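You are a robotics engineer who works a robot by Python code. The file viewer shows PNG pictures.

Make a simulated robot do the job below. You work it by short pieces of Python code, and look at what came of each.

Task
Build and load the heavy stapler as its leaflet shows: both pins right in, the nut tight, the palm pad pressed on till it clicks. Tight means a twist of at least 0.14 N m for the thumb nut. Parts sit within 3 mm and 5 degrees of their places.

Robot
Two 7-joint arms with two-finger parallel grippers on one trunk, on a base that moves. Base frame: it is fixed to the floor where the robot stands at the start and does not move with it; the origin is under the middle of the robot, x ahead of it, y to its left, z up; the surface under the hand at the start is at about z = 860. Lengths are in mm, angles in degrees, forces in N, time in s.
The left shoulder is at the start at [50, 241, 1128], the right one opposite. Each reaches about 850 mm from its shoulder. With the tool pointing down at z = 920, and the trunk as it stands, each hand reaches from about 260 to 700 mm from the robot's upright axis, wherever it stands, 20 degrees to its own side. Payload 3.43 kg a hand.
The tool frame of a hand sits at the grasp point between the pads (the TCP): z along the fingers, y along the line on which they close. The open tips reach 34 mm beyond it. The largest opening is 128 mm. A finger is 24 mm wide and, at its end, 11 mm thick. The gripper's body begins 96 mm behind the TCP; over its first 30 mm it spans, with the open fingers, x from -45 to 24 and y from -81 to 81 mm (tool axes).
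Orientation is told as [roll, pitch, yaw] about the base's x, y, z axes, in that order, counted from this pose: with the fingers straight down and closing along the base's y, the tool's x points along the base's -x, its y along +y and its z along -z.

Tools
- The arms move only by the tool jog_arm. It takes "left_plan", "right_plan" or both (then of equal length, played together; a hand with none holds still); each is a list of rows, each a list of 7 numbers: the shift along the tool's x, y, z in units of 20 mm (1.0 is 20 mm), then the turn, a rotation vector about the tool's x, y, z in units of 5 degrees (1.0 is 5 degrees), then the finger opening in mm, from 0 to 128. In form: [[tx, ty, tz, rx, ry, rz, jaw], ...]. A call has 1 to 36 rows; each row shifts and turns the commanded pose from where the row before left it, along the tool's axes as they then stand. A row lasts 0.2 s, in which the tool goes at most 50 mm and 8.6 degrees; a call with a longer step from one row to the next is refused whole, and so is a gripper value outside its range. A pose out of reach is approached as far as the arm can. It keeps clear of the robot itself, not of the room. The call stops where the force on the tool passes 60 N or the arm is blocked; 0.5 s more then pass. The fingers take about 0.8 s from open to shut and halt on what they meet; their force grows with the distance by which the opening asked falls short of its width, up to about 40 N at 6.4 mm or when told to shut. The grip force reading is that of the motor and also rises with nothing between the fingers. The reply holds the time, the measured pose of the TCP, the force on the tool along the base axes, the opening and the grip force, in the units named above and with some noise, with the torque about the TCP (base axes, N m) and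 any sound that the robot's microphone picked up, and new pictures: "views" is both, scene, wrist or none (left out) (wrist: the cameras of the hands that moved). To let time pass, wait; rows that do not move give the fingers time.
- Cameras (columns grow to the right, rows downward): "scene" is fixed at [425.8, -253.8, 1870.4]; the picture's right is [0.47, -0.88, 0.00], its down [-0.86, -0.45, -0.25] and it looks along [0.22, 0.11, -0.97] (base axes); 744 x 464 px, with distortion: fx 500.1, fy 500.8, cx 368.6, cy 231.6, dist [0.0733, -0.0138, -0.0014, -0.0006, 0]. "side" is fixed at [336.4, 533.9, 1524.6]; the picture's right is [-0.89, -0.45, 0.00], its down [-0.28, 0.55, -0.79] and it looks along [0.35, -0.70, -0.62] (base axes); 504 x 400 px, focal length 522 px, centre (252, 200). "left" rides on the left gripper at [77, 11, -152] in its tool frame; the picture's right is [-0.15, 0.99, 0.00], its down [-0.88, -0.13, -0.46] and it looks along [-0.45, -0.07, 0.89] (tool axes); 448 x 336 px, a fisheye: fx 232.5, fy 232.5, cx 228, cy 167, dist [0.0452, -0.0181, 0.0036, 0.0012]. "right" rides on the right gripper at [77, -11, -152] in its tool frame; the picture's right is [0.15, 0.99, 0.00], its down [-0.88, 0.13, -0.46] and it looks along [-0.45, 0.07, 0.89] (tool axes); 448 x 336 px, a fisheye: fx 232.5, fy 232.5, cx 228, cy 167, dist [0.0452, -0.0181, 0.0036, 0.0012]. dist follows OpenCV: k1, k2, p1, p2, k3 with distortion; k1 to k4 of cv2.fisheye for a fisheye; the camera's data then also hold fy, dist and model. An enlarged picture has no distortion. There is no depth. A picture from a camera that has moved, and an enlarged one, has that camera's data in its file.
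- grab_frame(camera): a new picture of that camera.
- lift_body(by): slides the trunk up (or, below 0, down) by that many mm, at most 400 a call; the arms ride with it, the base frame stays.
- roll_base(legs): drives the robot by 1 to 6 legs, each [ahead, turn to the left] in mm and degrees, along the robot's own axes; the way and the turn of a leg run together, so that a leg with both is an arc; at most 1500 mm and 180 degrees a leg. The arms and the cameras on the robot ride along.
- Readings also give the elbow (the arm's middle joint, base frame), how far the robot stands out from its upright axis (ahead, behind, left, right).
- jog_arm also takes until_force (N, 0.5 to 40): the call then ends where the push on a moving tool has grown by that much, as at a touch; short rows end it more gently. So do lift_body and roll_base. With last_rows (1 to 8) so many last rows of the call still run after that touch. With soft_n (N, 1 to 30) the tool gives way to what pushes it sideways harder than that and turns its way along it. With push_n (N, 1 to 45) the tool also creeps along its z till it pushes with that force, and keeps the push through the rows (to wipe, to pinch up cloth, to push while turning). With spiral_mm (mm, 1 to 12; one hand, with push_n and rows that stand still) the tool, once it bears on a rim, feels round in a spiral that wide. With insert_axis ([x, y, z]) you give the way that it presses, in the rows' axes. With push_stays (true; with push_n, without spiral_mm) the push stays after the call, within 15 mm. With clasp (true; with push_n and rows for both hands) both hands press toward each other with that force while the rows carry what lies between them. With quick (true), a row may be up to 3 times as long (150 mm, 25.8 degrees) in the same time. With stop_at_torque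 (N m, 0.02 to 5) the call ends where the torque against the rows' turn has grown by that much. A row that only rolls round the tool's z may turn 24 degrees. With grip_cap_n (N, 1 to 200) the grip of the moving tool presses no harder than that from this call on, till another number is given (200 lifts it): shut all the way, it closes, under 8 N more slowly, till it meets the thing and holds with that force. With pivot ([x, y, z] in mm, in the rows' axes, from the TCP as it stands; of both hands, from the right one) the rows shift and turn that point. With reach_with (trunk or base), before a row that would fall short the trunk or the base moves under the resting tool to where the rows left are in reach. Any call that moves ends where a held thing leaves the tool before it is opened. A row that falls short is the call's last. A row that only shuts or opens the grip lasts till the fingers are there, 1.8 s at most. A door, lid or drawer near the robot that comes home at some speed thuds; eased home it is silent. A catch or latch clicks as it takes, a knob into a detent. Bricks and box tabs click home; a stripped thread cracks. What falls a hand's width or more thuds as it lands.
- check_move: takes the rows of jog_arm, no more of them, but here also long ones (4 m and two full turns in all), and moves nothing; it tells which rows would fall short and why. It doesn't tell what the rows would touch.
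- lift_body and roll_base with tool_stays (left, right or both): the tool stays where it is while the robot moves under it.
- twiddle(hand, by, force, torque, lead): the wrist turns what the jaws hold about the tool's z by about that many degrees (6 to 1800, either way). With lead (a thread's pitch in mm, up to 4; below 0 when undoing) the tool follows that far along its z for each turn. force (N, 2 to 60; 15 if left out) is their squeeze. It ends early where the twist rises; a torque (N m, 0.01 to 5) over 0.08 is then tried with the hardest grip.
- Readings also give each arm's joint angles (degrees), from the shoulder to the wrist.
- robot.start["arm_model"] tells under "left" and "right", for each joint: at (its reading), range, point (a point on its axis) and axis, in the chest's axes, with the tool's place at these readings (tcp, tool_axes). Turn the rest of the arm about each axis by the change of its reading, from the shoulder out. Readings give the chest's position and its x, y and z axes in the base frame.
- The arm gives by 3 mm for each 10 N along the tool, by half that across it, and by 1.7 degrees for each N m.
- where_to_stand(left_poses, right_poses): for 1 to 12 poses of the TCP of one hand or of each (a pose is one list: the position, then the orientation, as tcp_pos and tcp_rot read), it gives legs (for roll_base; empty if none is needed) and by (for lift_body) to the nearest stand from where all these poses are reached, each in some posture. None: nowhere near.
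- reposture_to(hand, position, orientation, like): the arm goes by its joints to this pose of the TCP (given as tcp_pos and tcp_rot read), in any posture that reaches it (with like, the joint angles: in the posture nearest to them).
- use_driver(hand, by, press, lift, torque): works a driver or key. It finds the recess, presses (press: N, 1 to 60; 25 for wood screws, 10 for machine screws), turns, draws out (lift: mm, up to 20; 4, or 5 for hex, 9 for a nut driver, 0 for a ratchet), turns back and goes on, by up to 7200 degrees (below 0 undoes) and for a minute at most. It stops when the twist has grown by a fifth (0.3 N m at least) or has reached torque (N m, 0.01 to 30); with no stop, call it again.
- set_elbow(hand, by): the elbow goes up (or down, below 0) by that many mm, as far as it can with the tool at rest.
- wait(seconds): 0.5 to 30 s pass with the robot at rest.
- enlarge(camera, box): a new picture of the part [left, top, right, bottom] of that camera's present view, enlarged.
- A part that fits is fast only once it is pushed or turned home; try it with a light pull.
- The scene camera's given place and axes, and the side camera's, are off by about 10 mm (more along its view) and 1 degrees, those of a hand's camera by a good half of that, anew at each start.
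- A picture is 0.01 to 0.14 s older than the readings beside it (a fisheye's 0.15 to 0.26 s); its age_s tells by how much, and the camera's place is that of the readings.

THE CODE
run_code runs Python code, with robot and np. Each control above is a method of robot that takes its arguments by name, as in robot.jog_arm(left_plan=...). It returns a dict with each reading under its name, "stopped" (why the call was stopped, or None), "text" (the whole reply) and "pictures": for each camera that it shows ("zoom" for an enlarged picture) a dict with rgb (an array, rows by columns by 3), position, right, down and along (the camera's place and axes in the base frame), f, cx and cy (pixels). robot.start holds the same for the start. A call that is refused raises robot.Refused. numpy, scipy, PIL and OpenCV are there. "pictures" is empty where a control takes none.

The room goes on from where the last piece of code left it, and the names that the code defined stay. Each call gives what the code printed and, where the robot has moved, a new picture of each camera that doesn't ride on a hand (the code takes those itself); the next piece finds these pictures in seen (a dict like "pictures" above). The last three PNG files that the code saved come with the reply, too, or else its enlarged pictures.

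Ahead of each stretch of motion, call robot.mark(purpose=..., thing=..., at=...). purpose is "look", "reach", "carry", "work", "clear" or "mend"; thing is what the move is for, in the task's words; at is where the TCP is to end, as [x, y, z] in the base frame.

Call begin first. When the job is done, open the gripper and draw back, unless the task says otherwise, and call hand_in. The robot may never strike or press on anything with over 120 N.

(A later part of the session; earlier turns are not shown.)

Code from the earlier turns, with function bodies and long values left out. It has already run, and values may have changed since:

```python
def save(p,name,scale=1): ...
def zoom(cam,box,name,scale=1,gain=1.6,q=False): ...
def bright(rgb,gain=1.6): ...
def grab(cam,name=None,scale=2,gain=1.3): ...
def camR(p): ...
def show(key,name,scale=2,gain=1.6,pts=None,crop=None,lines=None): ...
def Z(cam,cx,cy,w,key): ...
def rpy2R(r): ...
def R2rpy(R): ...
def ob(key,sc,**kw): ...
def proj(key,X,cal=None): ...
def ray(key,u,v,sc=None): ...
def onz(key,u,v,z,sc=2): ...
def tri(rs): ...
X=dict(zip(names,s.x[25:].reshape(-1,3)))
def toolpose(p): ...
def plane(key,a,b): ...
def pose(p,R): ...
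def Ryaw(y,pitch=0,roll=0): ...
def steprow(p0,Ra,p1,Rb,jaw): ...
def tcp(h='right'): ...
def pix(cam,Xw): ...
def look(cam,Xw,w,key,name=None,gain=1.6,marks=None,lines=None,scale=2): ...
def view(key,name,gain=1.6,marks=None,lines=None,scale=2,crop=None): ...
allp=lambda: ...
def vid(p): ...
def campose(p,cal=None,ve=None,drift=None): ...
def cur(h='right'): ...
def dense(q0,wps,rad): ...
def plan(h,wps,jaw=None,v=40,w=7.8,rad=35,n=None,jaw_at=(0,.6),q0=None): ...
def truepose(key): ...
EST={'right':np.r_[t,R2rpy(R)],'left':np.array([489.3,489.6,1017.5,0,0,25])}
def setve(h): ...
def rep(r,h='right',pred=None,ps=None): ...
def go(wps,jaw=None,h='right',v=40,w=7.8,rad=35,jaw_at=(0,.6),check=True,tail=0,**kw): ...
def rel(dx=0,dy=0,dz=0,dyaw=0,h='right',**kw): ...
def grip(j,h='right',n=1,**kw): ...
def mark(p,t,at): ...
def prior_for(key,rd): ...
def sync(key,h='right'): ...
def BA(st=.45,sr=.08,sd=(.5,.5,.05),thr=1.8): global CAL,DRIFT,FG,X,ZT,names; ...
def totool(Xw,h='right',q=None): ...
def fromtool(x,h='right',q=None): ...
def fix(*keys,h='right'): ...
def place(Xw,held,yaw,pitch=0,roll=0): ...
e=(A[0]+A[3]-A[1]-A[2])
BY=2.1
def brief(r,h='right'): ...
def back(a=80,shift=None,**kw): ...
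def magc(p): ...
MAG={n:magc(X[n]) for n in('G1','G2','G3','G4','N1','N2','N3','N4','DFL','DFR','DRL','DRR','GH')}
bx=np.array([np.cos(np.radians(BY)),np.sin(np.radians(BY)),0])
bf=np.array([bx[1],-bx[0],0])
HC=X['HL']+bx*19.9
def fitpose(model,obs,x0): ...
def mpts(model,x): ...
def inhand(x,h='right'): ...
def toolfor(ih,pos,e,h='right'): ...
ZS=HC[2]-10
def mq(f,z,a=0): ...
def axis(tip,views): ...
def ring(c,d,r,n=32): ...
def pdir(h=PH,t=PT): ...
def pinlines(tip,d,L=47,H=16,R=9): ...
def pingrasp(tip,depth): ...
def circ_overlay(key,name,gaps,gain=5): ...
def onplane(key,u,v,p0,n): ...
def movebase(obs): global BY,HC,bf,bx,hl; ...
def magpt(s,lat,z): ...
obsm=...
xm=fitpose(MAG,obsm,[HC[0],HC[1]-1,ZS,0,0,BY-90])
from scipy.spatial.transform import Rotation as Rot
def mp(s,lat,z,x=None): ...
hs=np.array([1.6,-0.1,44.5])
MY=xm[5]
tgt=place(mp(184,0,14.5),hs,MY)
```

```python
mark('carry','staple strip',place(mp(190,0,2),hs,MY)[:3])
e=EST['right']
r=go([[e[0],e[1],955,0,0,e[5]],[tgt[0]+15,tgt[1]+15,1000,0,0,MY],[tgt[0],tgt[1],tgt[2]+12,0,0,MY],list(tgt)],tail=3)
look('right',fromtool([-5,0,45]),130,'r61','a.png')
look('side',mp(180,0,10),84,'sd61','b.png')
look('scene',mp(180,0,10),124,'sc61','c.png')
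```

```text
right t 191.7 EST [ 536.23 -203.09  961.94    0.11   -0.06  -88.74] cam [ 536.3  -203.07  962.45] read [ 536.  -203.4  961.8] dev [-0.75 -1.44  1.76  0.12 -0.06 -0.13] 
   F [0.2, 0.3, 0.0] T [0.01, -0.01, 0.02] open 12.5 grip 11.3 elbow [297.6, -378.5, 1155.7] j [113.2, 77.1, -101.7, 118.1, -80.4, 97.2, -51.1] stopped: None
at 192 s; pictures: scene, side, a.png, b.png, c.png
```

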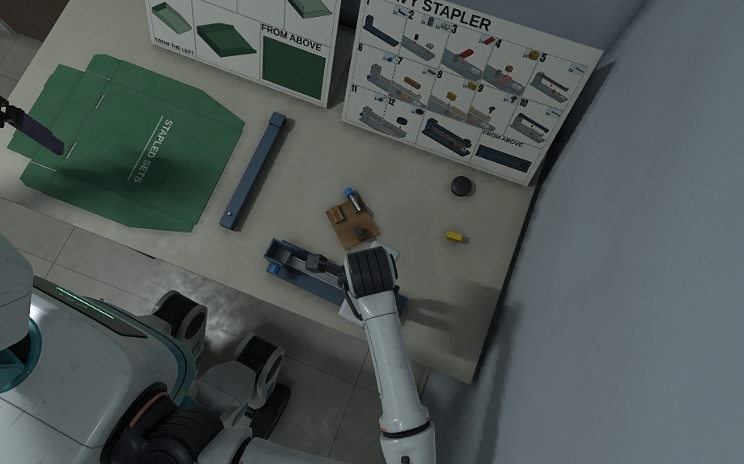

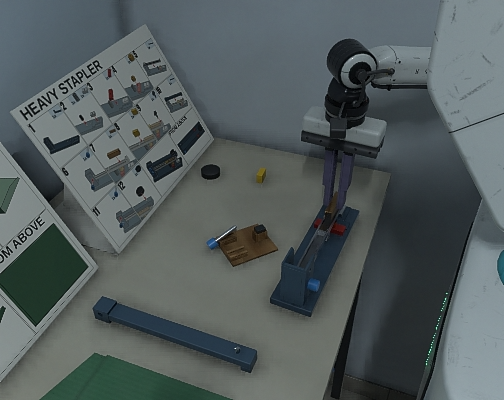

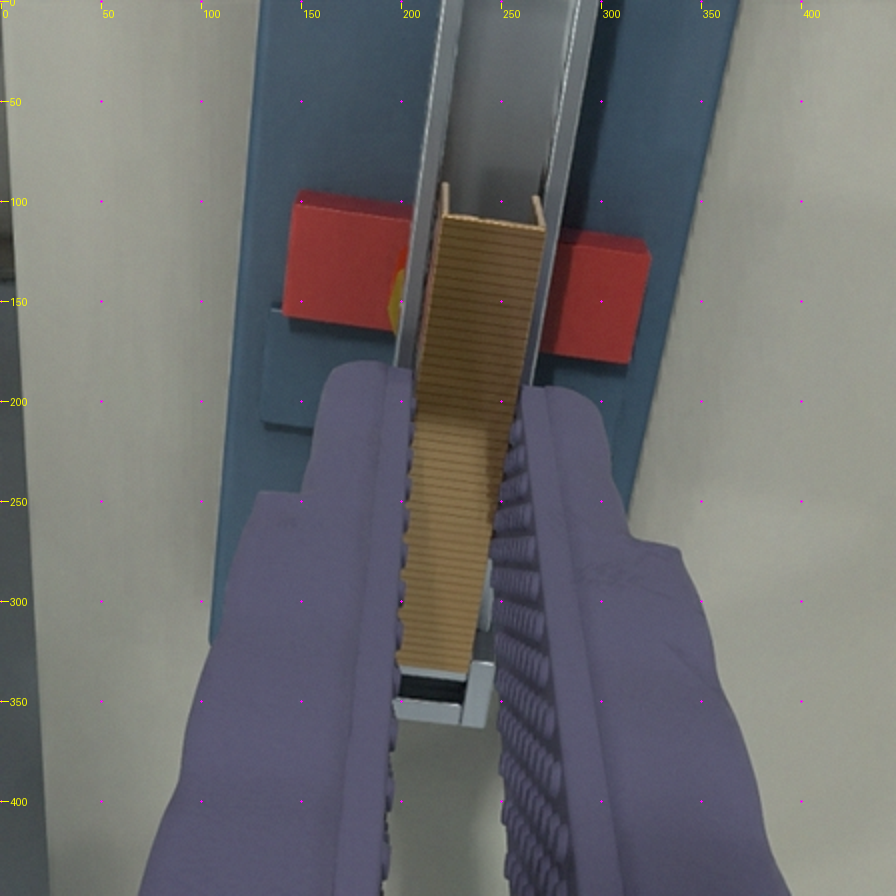

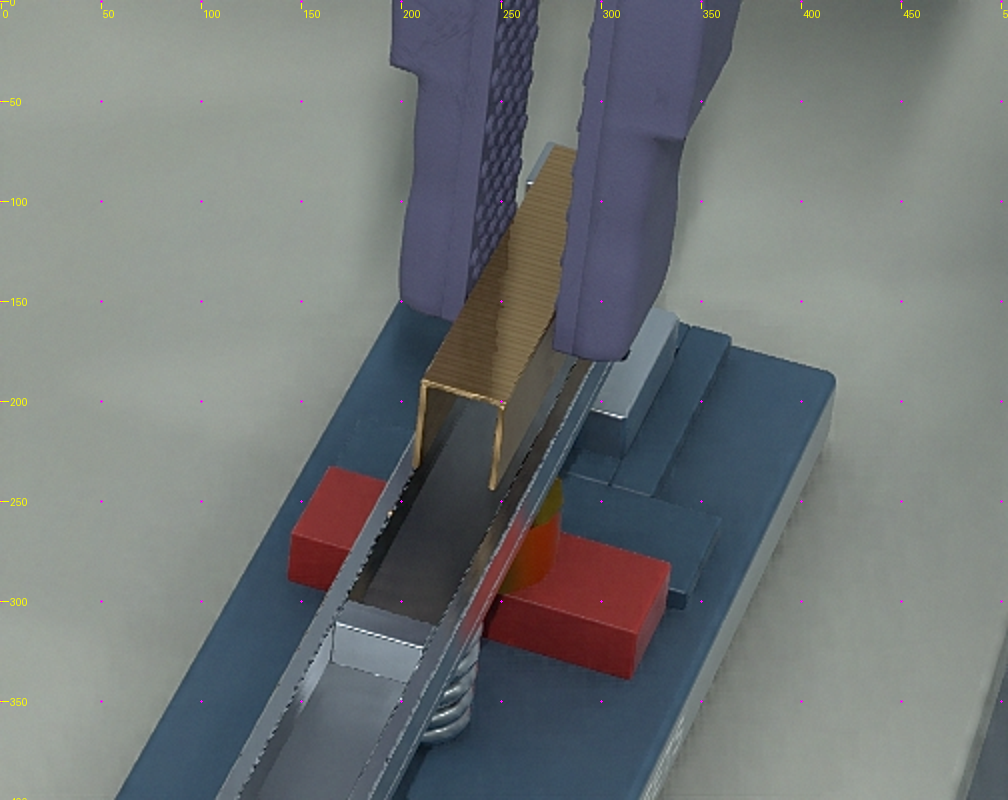

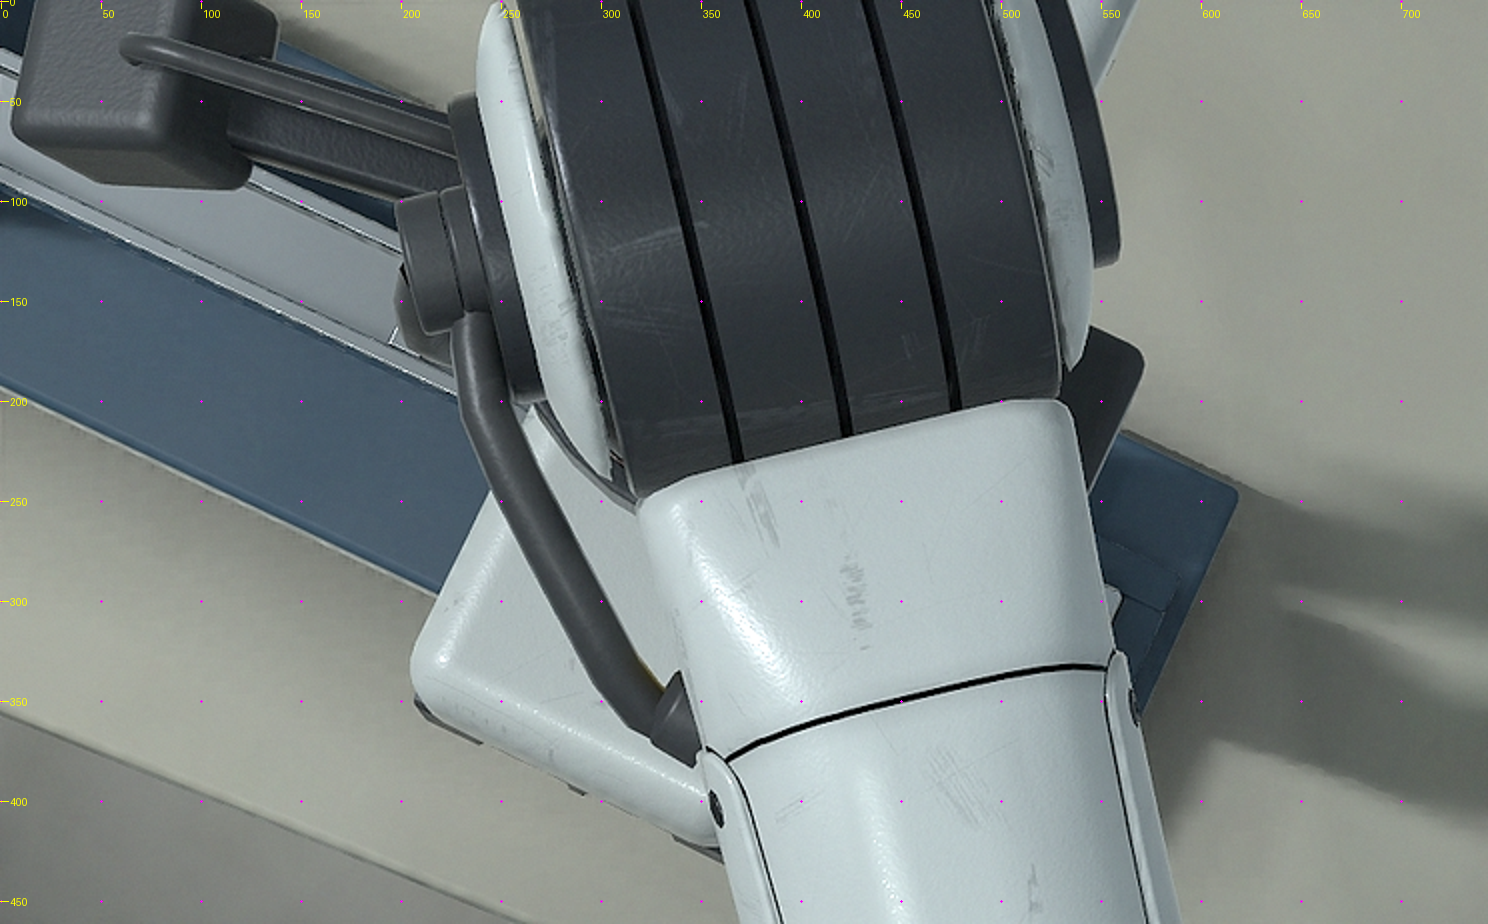

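```python
def setmag(x):
    for n in MAG: X['m'+n]=mp(*MAG[n],x=x)
setmag(xm)
def tomag(p,x=None):
    x=xm if x is None else x
    return Rot.from_euler('xyz',x[3:],degrees=True).inv().apply(np.array(p)-np.array(x[:3]))
look('right',mp(140,0,10),90,'r61b','a.png',marks=None)
for n,a,b in [('top+',(424,381),(545,226)),('top-',(505,401),(443,215)),('bot+',(415,466),(537,197)),('bot-',(494,490),(443,183)),('ftop+',(556,145),(470,673))]:
    p=tri([ray('sd61',*a,2),ray('r61',*b,2)]); print(n,tomag(p),totool(p))
for n in ['mN1','mN4']: print(n,proj('r61',X[n])*2)
for n in ['mDFL','mDFR','mDRL','mDRR']: print(n,proj('r61b',X[n])*2)
```

```text
top+ [152.46   5.2   32.54] [34.38  6.06 28.01]
top- [152.87  -7.21  32.43] [33.95 -6.35 27.84]
bot+ [153.04   5.61  15.65] [33.89  6.08 44.9 ]
bot- [153.06  -6.82  15.09] [33.84 -6.35 45.18]
ftop+ [216.83   5.63  32.08] [-29.98   6.61  28.79]
mN1 [480.6  727.15]
mN4 [492.96 662.25]
mDFL [533.46 338.96]
mDFR [390.58 317.89]
mDRL [545.78 276.81]
mDRR [399.03 252.5 ]
at 192 s; pictures: a.png
```

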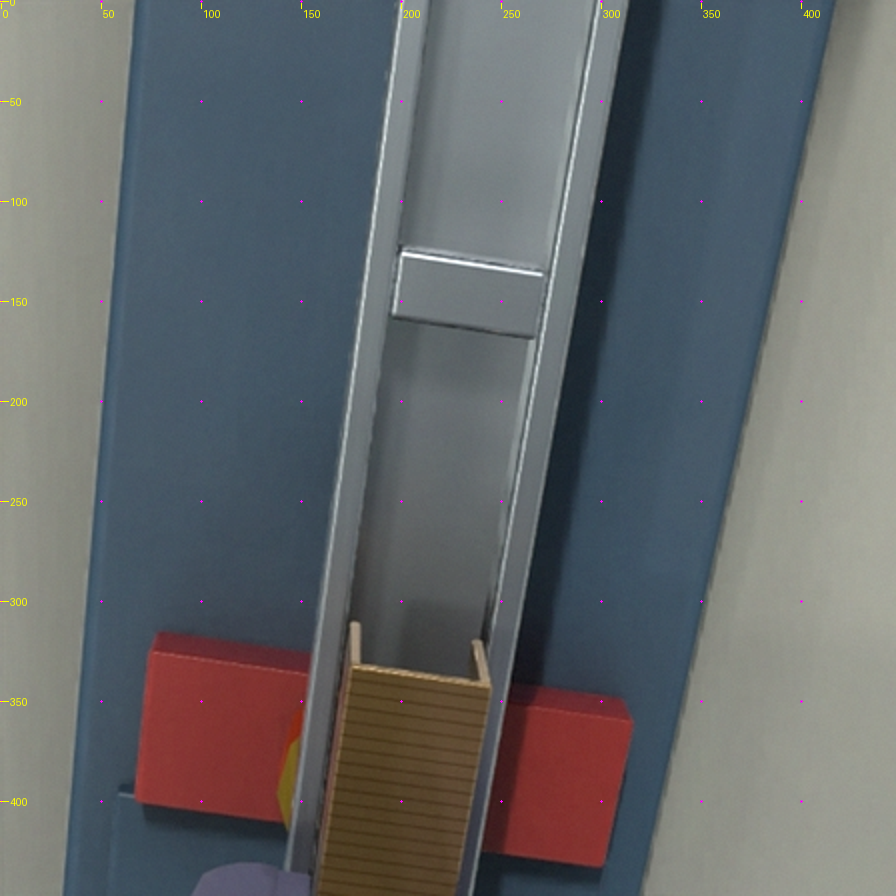

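```python
ob('r61b',2,mDRL=(544,271),mDRR=(401,249),mDFL=(535,338),mDFR=(391,316))
ob('r61',2,mN1=(485,728),mN4=(494,660))
fix('r61','r61b')
hs=np.array([2.0,-0.1,44.7])
print(tomag(fromtool(hs)))
t1=place(mp(186.5,-0.05,12),hs,MY); t2=place(mp(188,-0.15,2.8),hs,MY)
r=go([list(t1),list(t2)],v=3,rad=2,until_force=2,tail=2)
print(tomag(fromtool(hs)))
look('right',mp(165,0,10),120,'r62','a.png')
look('side',mp(180,0,10),84,'sd62','b.png')
```

```text
fix [ 0.   -0.33 -0.01  0.   -0.   -0.07] res 1.3646785726693906
EST [ 536.23 -203.42  961.93    0.11   -0.05  -88.81]
[185.24  -0.65  15.86]
right t 193.8 EST [ 537.31 -204.65  949.13    0.12   -0.15  -88.82] cam [ 538.33 -204.41  949.05] read [ 536.3 -204.9  949.2] dev None 
   F [-1.0, 0.3, 0.3] T [0.01, 0.0, 0.0] open 12.5 grip 11.0 elbow [295.9, -380.6, 1151.7] j [111.6, 77.5, -102.3, 118.3, -81.9, 95.5, -51.4] stopped: stopped in row 8 (right hand): the force on the tool changed by as much as was asked; the commanded pose now lies on the row's line, as far along as the tool got
   > stopped in row 8 (right hand): the force on the tool changed by as much as was asked; the commanded pose now lies on the row's line, as far along as the tool got
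[186.63   0.68   3.08]
at 194 s; pictures: scene, side, a.png, b.png
```

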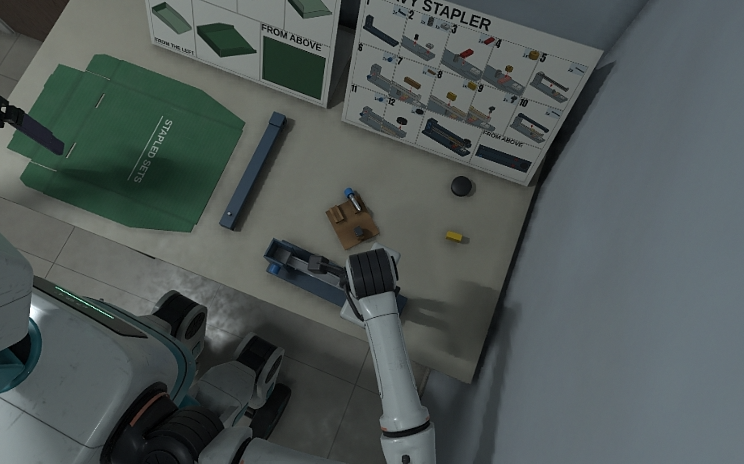

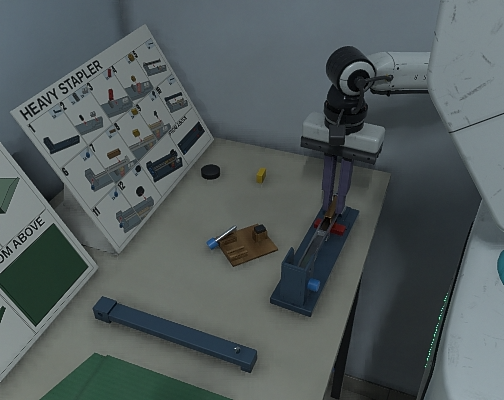

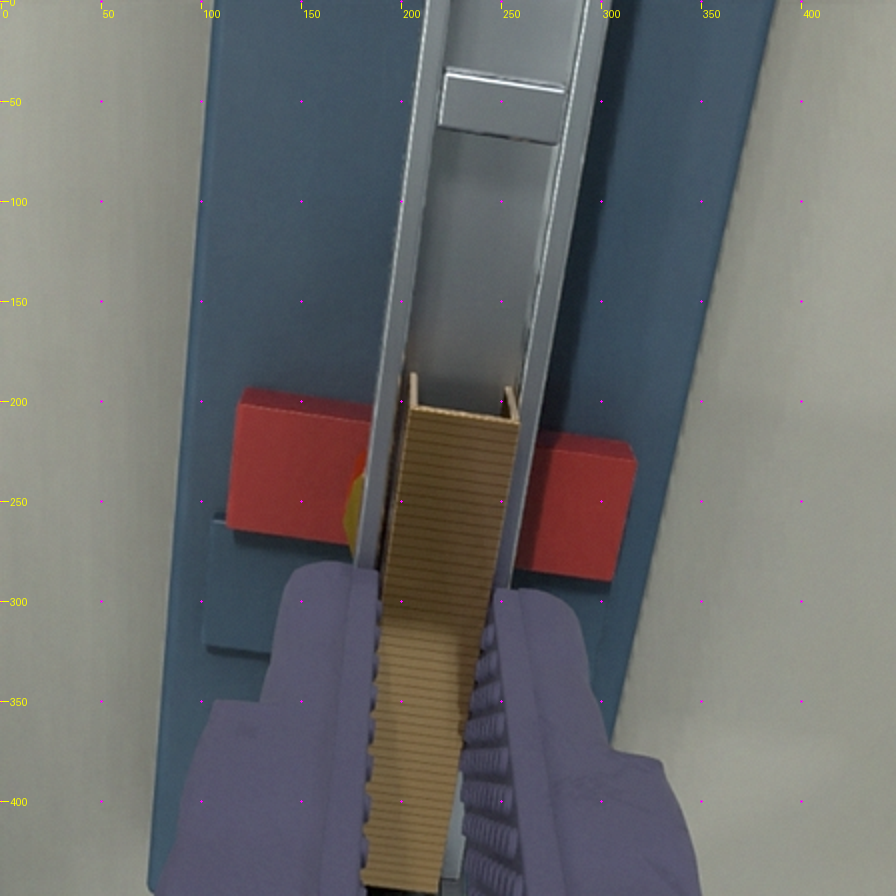

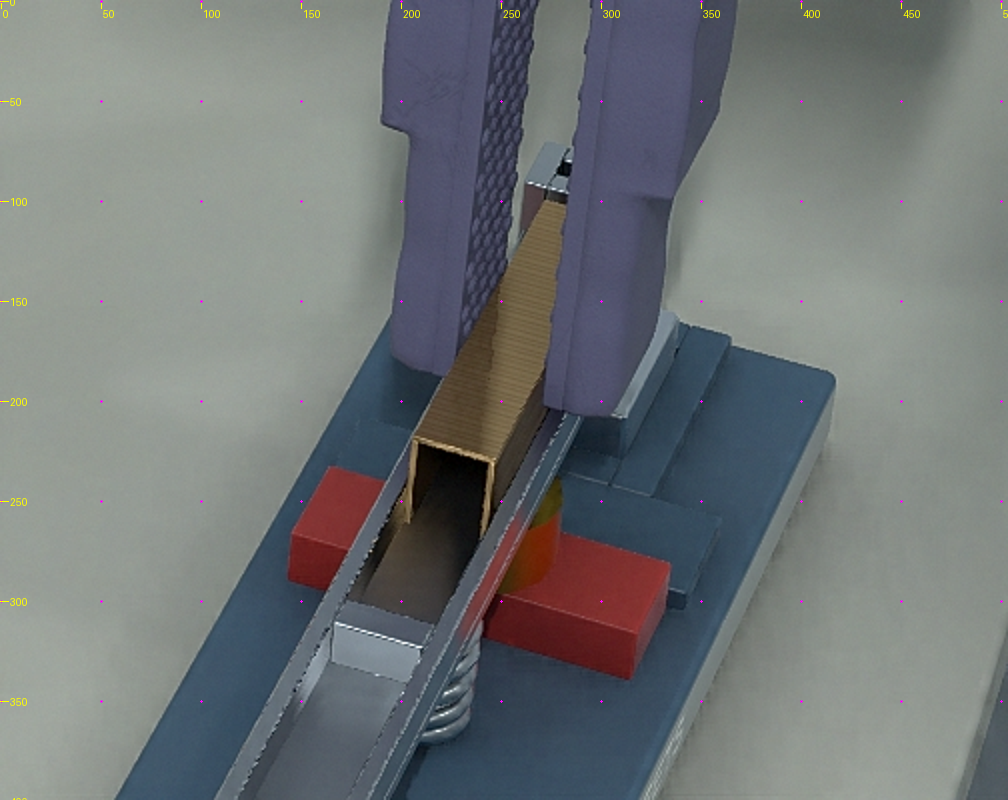

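```python
ob('r62',2,mDRL=(565,87),mDRR=(445,68),mDFL=(557,144),mDFR=(437,125))
for n,a,b in [('top+',(413,437),(519,421)),('top-',(494,460),(409,406)),('bot+',(406,523),(510,385)),('DRL',(334,622),(565,87)),('DRR',(423,647),(445,68)),('DFL',(347,599),(557,144)),('DFR',(436,623),(437,125))]:
    p=tri([ray('sd62',*a,2),ray('r62',*b,2)]); print(n,tomag(p),totool(p))
print('floor',tomag(onz('sd60',540,272,903.2)),tomag(onz('sd60',608,290,903.2)),tomag(onz('sd60',331,658,903.6)))
```

```text
top+ [154.32   6.66  19.96] [34.22  6.15 27.75]
top- [154.43  -6.    19.59] [34.07 -6.51 27.83]
bot+ [154.33   6.75   3.16] [34.32  5.86 44.55]
DRL [119.66   6.4   11.01] [68.93  5.57 36.47]
DRR [119.69  -7.05  10.9 ] [68.86 -7.88 36.28]
DFL [125.52   6.53  10.81] [63.07  5.72 36.71]
DFR [125.48  -7.07  10.92] [63.07 -7.88 36.29]
floor [222.31   7.18   2.13] [222.42  -4.03   1.89] [121.09   6.77   2.14]
at 194 s; pictures: none, as the robot has not moved
```

```python
d=bf*3.8+bx*(-0.4)
r=rel(d[0],d[1],0,v=1.3,until_force=2.5,tail=2)
look('right',mp(165,0,10),120,'r63','a.png')
look('side',mp(180,0,10),84,'sd63','b.png')
```

```text
right t 195.3 EST [ 537.14 -207.63  949.46    0.15   -0.09  -88.76] cam [ 537.75 -206.68  950.33] read [ 536.7 -207.3  949.1] dev [0.2  1.48 0.59 0.05 0.1  0.1 ] 
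   F [0.4, 1.0, 0.4] T [0.0, -0.02, 0.02] open 12.5 grip 11.6 elbow [289.5, -380.4, 1150.6] j [111.6, 78.0, -102.2, 118.1, -82.0, 95.7, -52.2] stopped: None
at 195 s; pictures: scene, side, a.png, b.png
```

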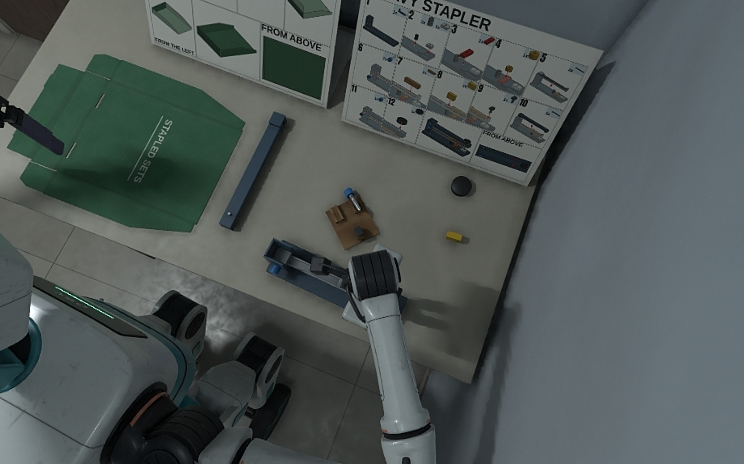

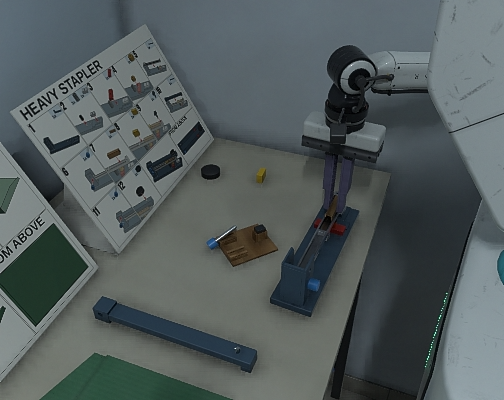

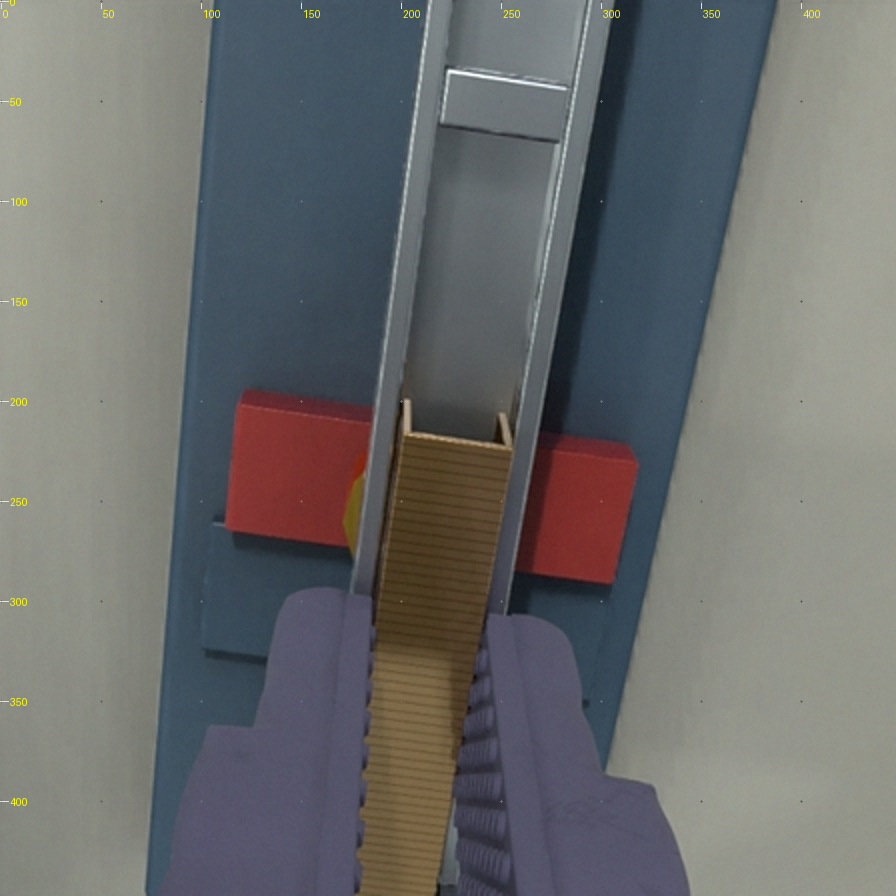

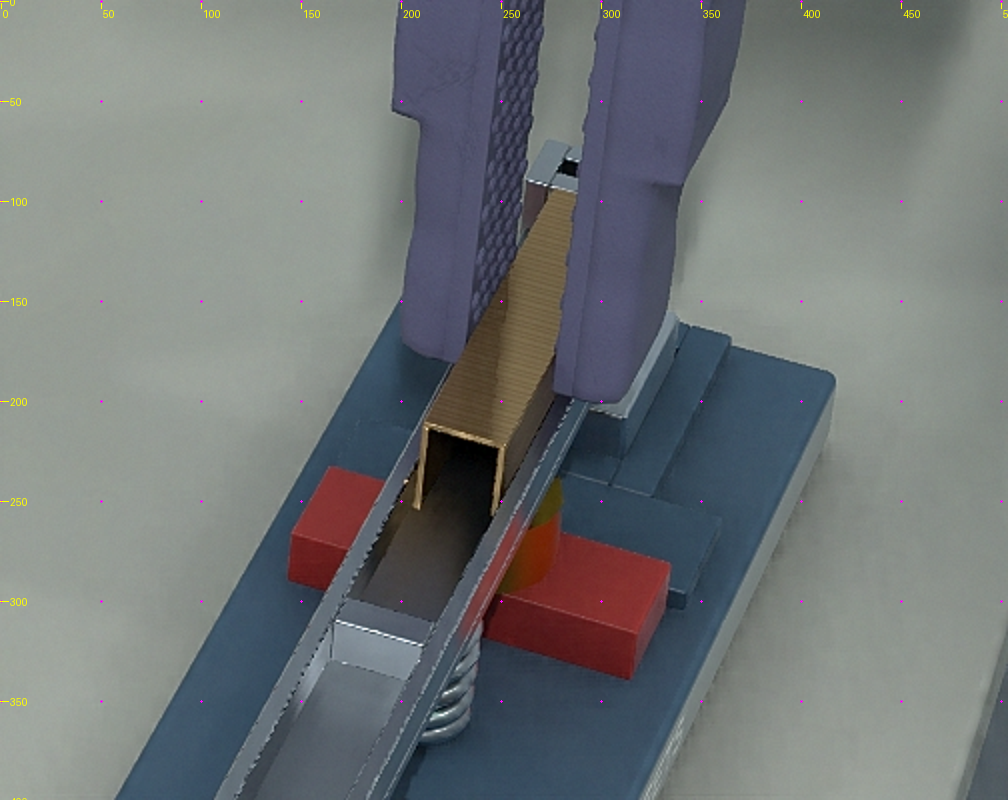

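```python
for n,a,b in [('top+',(425,423),(512,447)),('top-',(504,444),(403,433)),('bot+',(415,508),(505,413)),('DRL',(334,620),(567,84)),('DRR',(423,645),(447,65)),('DFL',(347,597),(559,141)),('DFR',(436,621),(439,123))]:
    p=tri([ray('sd63',*a,2),ray('r63',*b,2)]); print(n,tomag(p),totool(p))
print(tomag(onz('sd63',551,190,921.2)))
Yc=np.mean([X['Y%d'%i] for i in (1,2,3,4)],0)
look('scene',Yc,124,'sc63y','a.png')
look('side',Yc,84,'sd63y','b.png')
```

```text
top+ [157.2    6.08  20.76] [34.27  5.87 27.33]
top- [157.34  -6.36  20.61] [34.1  -6.58 27.18]
bot+ [157.39   6.58   3.86] [34.17  5.97 44.23]
DRL [119.48   6.45  11.55] [72.04  5.93 36.34]
DRR [119.55  -6.96  11.38] [71.94 -7.48 36.19]
DFL [125.26   6.57  11.42] [66.26  6.05 36.5 ]
DFR [125.37  -6.96  11.38] [66.12 -7.47 36.22]
[221.04   6.6   20.11]
at 195 s; pictures: a.png, b.png
```

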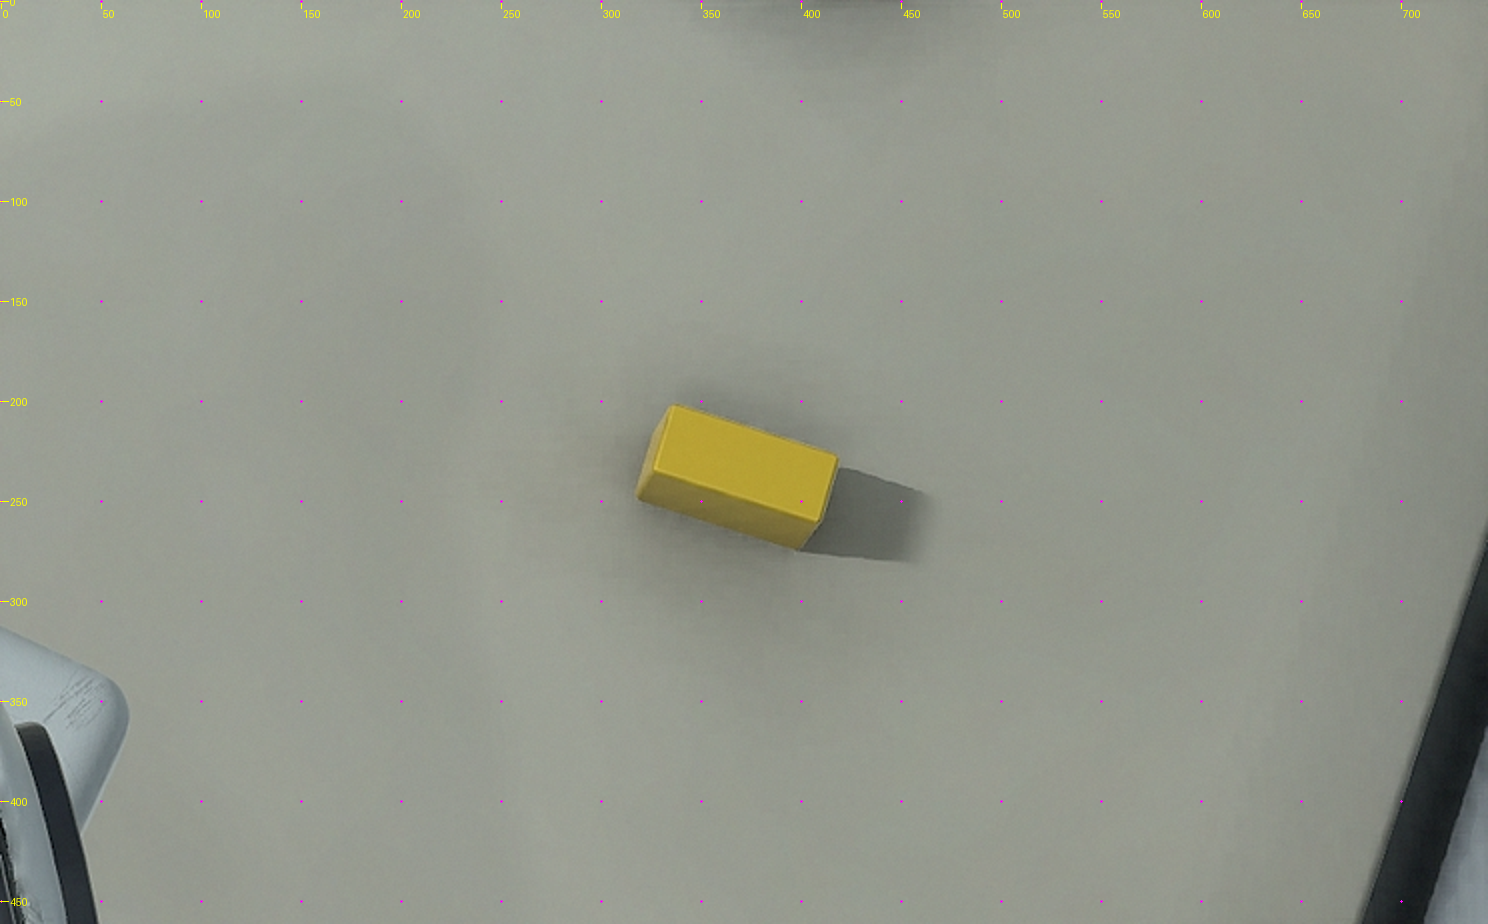

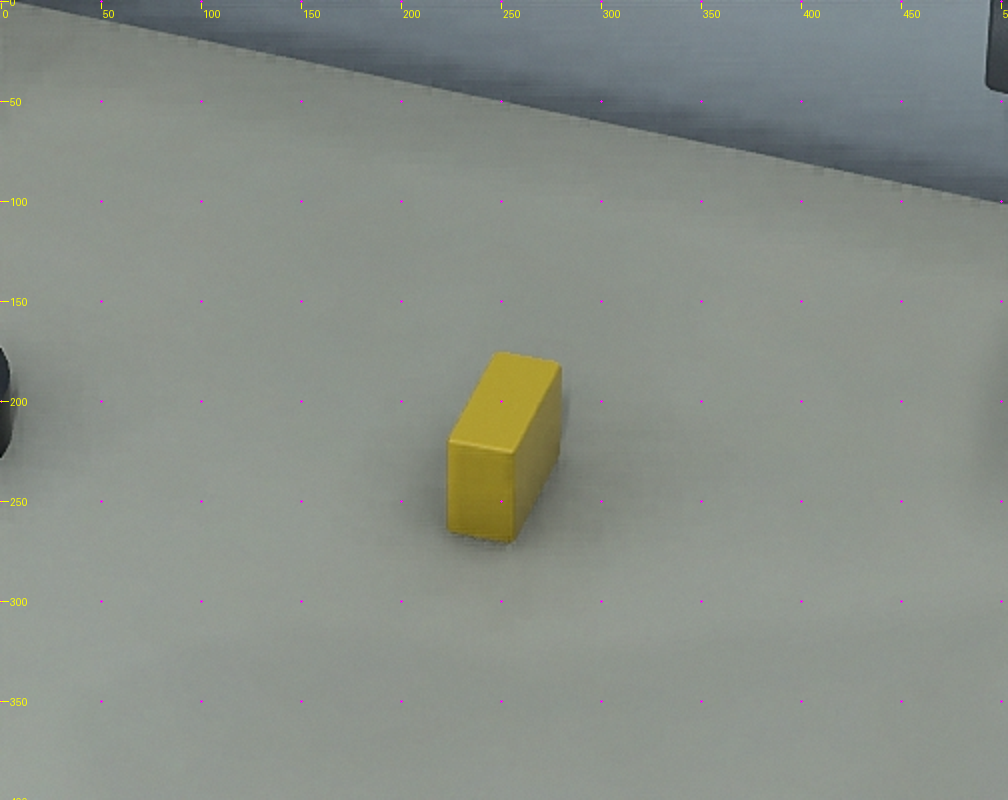

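```python
e=EST['right'].copy()
mark('clear','staple strip',[e[0],e[1],975])
grip(24,n=1)
mark('reach','pusher',[Yc[0],Yc[1],904])
YY=-81.5
r=go([[e[0],e[1],982,0,0,e[5]],[Yc[0]-5,Yc[1]+2,975,0,0,YY],[Yc[0],Yc[1],922,0,0,YY]],jaw=32,rad=22,tail=3)
look('right',Yc,90,'r64','a.png')
look('side',mp(180,0,10),84,'sd64','b.png')
look('scene',mp(180,0,10),124,'sc64','c.png')
```

```text
right t 195.9 EST [ 537.15 -207.41  949.59    0.16   -0.07  -88.74] cam [ 537.71 -206.89  950.33] read [ 536.6 -207.5  949.1] dev [0.02 0.44 0.26 0.02 0.04 0.03] 
   F [-0.4, -0.5, 0.7] T [-0.03, -0.01, 0.01] open 23.3 grip 0.0 elbow [289.5, -380.4, 1150.6] j [111.6, 78.0, -102.2, 118.1, -82.0, 95.7, -52.2] stopped: None
right t 198.4 EST [ 730.16 -300.36  921.84   -0.13    0.02  -81.68] cam [ 731.4  -300.62  922.14] read [ 729.2 -300.5  921.5] dev [ 1.4  -1.92 -0.18 -0.14  0.03 -0.19] 
   F [-0.2, 1.0, -0.1] T [0.0, -0.03, -0.03] open 31.6 grip 0.1 elbow [430.5, -304.8, 1155.5] j [99.5, 49.2, -102.0, 55.7, -82.2, 89.7, -93.4] stopped: None
at 198 s; pictures: scene, side, a.png, b.png, c.png
```

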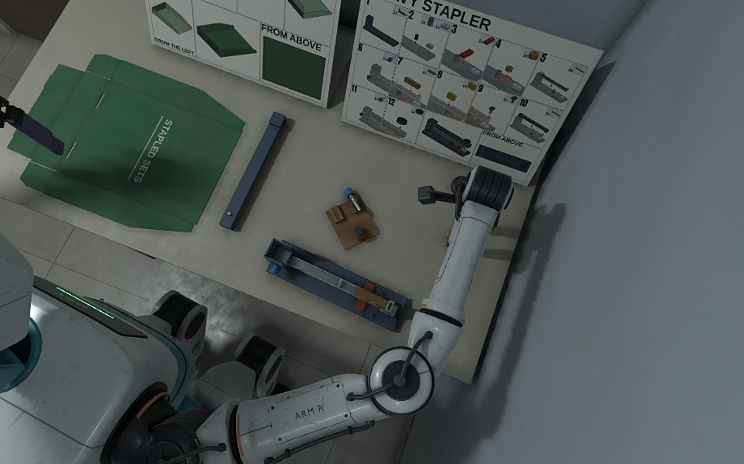

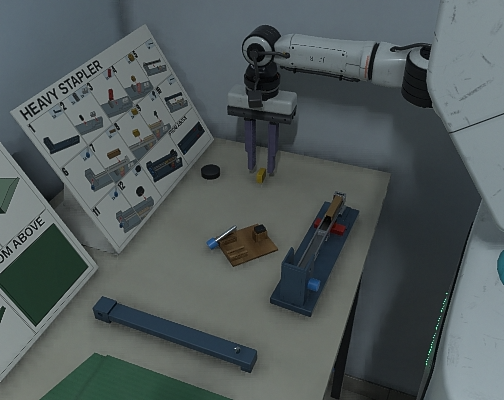

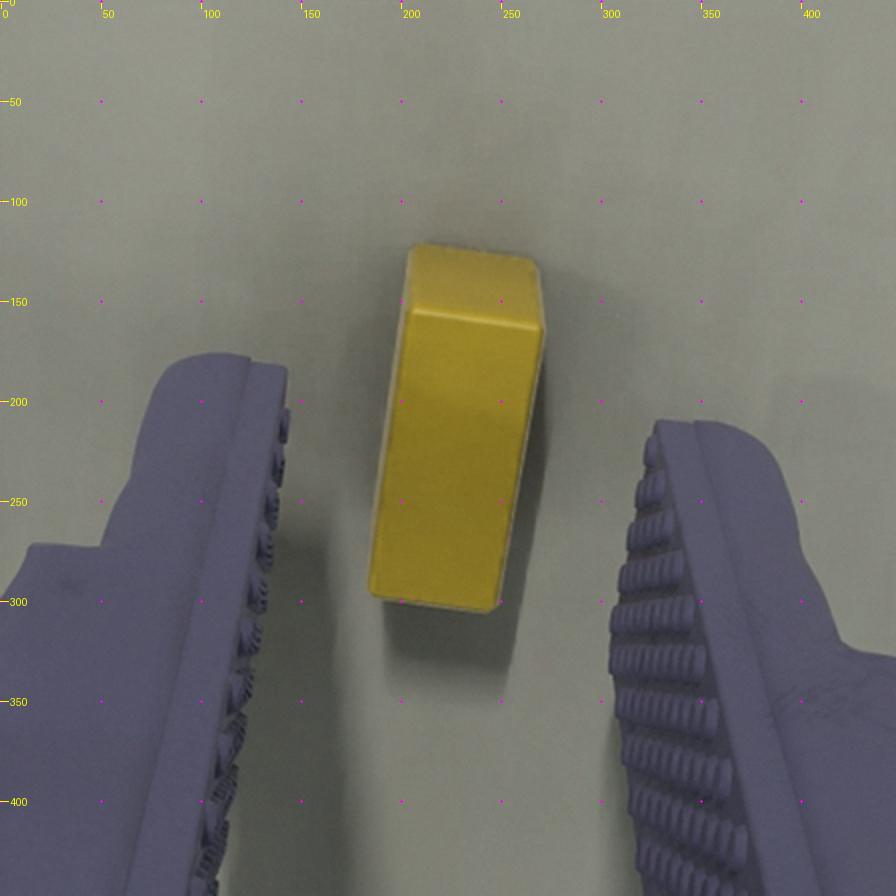

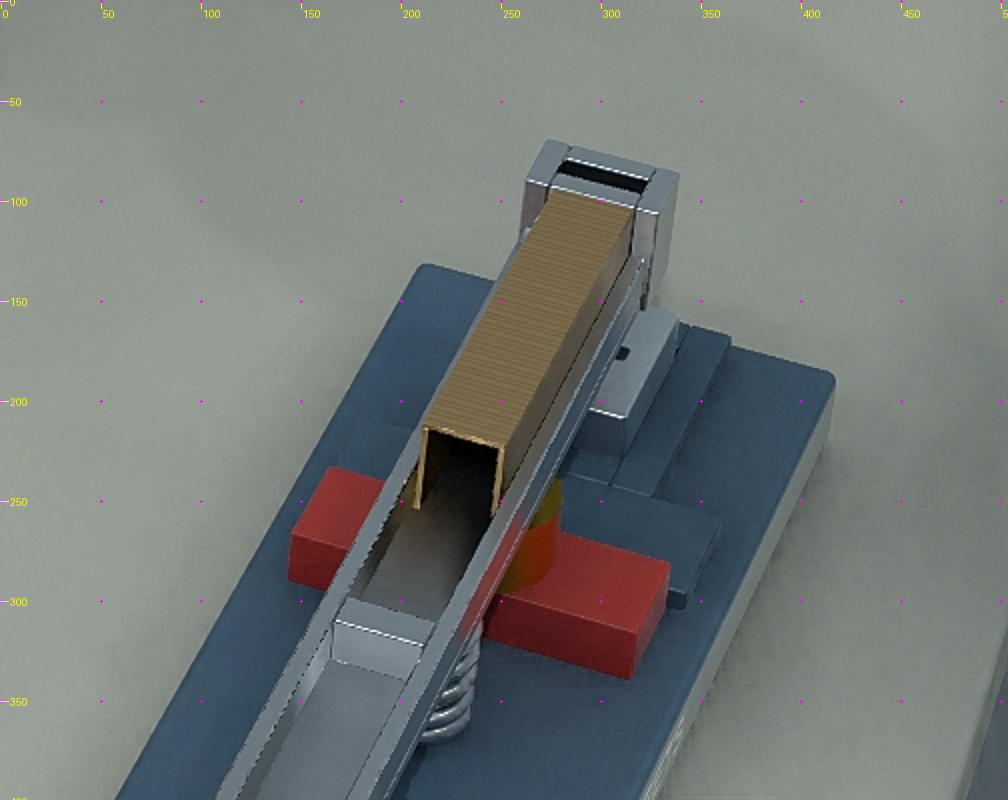

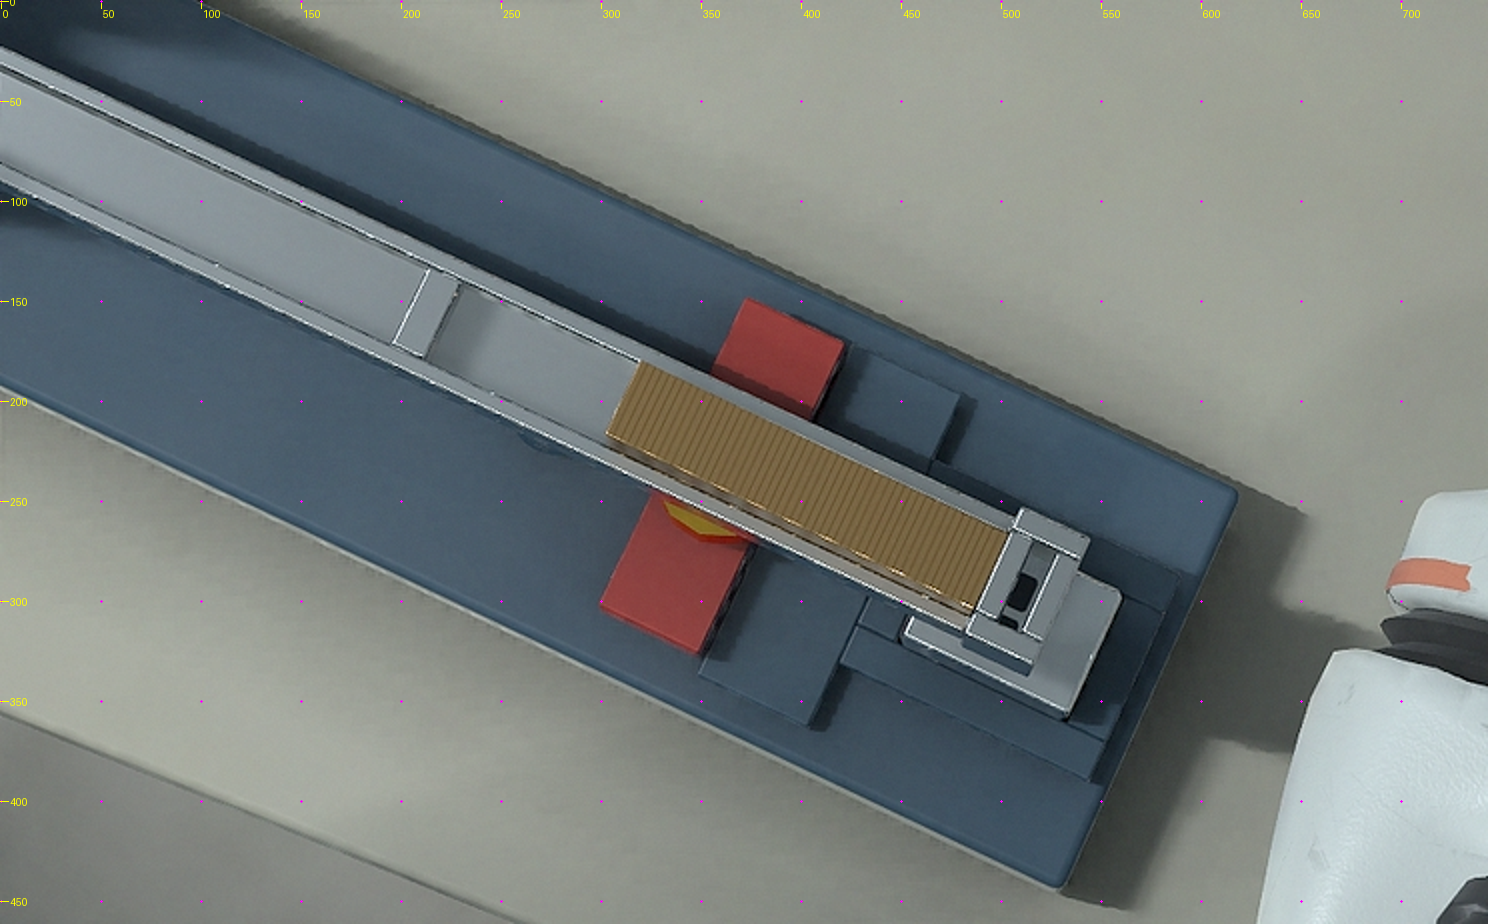

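```python
pts=dict(Y4=(412,308),Y1=(543,328),Y2=(498,611),Y3=(370,595))
P={n:onz('r64',*p,879.5) for n,p in pts.items()}
for n in P: print(n,P[n],P[n]-X[n],totool(P[n]))
c=np.mean(list(P.values()),0)
dd=(P['Y2']+P['Y3']-P['Y1']-P['Y4']); yh=np.degrees(np.arctan2(dd[1],dd[0])); print(c,yh)
cc=(c+Yc)/2
r=go([[cc[0],cc[1],904.0,0,0,(yh+YY)/2]],v=5,until_force=3,tail=1)
grip(0,n=2,grip_cap_n=14)
look('right',fromtool([0,0,25]),90,'r65','a.png')
look('side',Yc,84,'sd65','b.png')
```

```text
Y4 [ 721.58 -285.5   879.5 ] [ 0.89 -0.27  0.  ] [15.93 -6.24 42.36]
Y1 [ 733.58 -283.86  879.5 ] [ 0.81 -0.45 -0.02] [15.82  5.87 42.33]
Y2 [ 738.2  -312.39  879.5 ] [ 1.   -0.15  0.24] [-13.08   6.31  42.32]
Y3 [ 725.79 -314.35  879.5 ] [ 0.85 -0.66 -0.34] [-13.23  -6.25  42.35]
[ 729.79 -299.02  879.5 ] -81.24984680515746
right t 200.0 EST [ 728.57 -298.2   903.28   -0.13   -0.01  -81.28] cam [ 728.21 -298.23  902.98] read [ 727.9 -297.3  902.6] dev [-1.29  1.07 -1.21 -0.21 -0.01  0.15] 
   F [0.2, -0.2, 1.0] T [0.0, -0.01, 0.0] open 31.6 grip 0.1 elbow [426.9, -306.3, 1149.0] j [97.6, 49.6, -102.1, 56.8, -82.4, 87.6, -93.2] stopped: None
right t 202.0 EST [ 727.99 -298.18  903.      0.05    0.11  -81.23] cam [ 727.51 -298.71  902.88] read [ 727.4 -297.6  902.6] dev [-1.12  0.04 -0.54  0.32  0.2   0.08] 
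   F [0.4, -0.1, 0.3] T [0.0, 0.0, 0.03] open 12.0 grip 12.5 elbow [425.2, -310.0, 1146.0] j [97.6, 50.1, -101.9, 57.5, -82.4, 87.3, -93.0] stopped: None
at 202 s; pictures: scene, side, a.png, b.png
```

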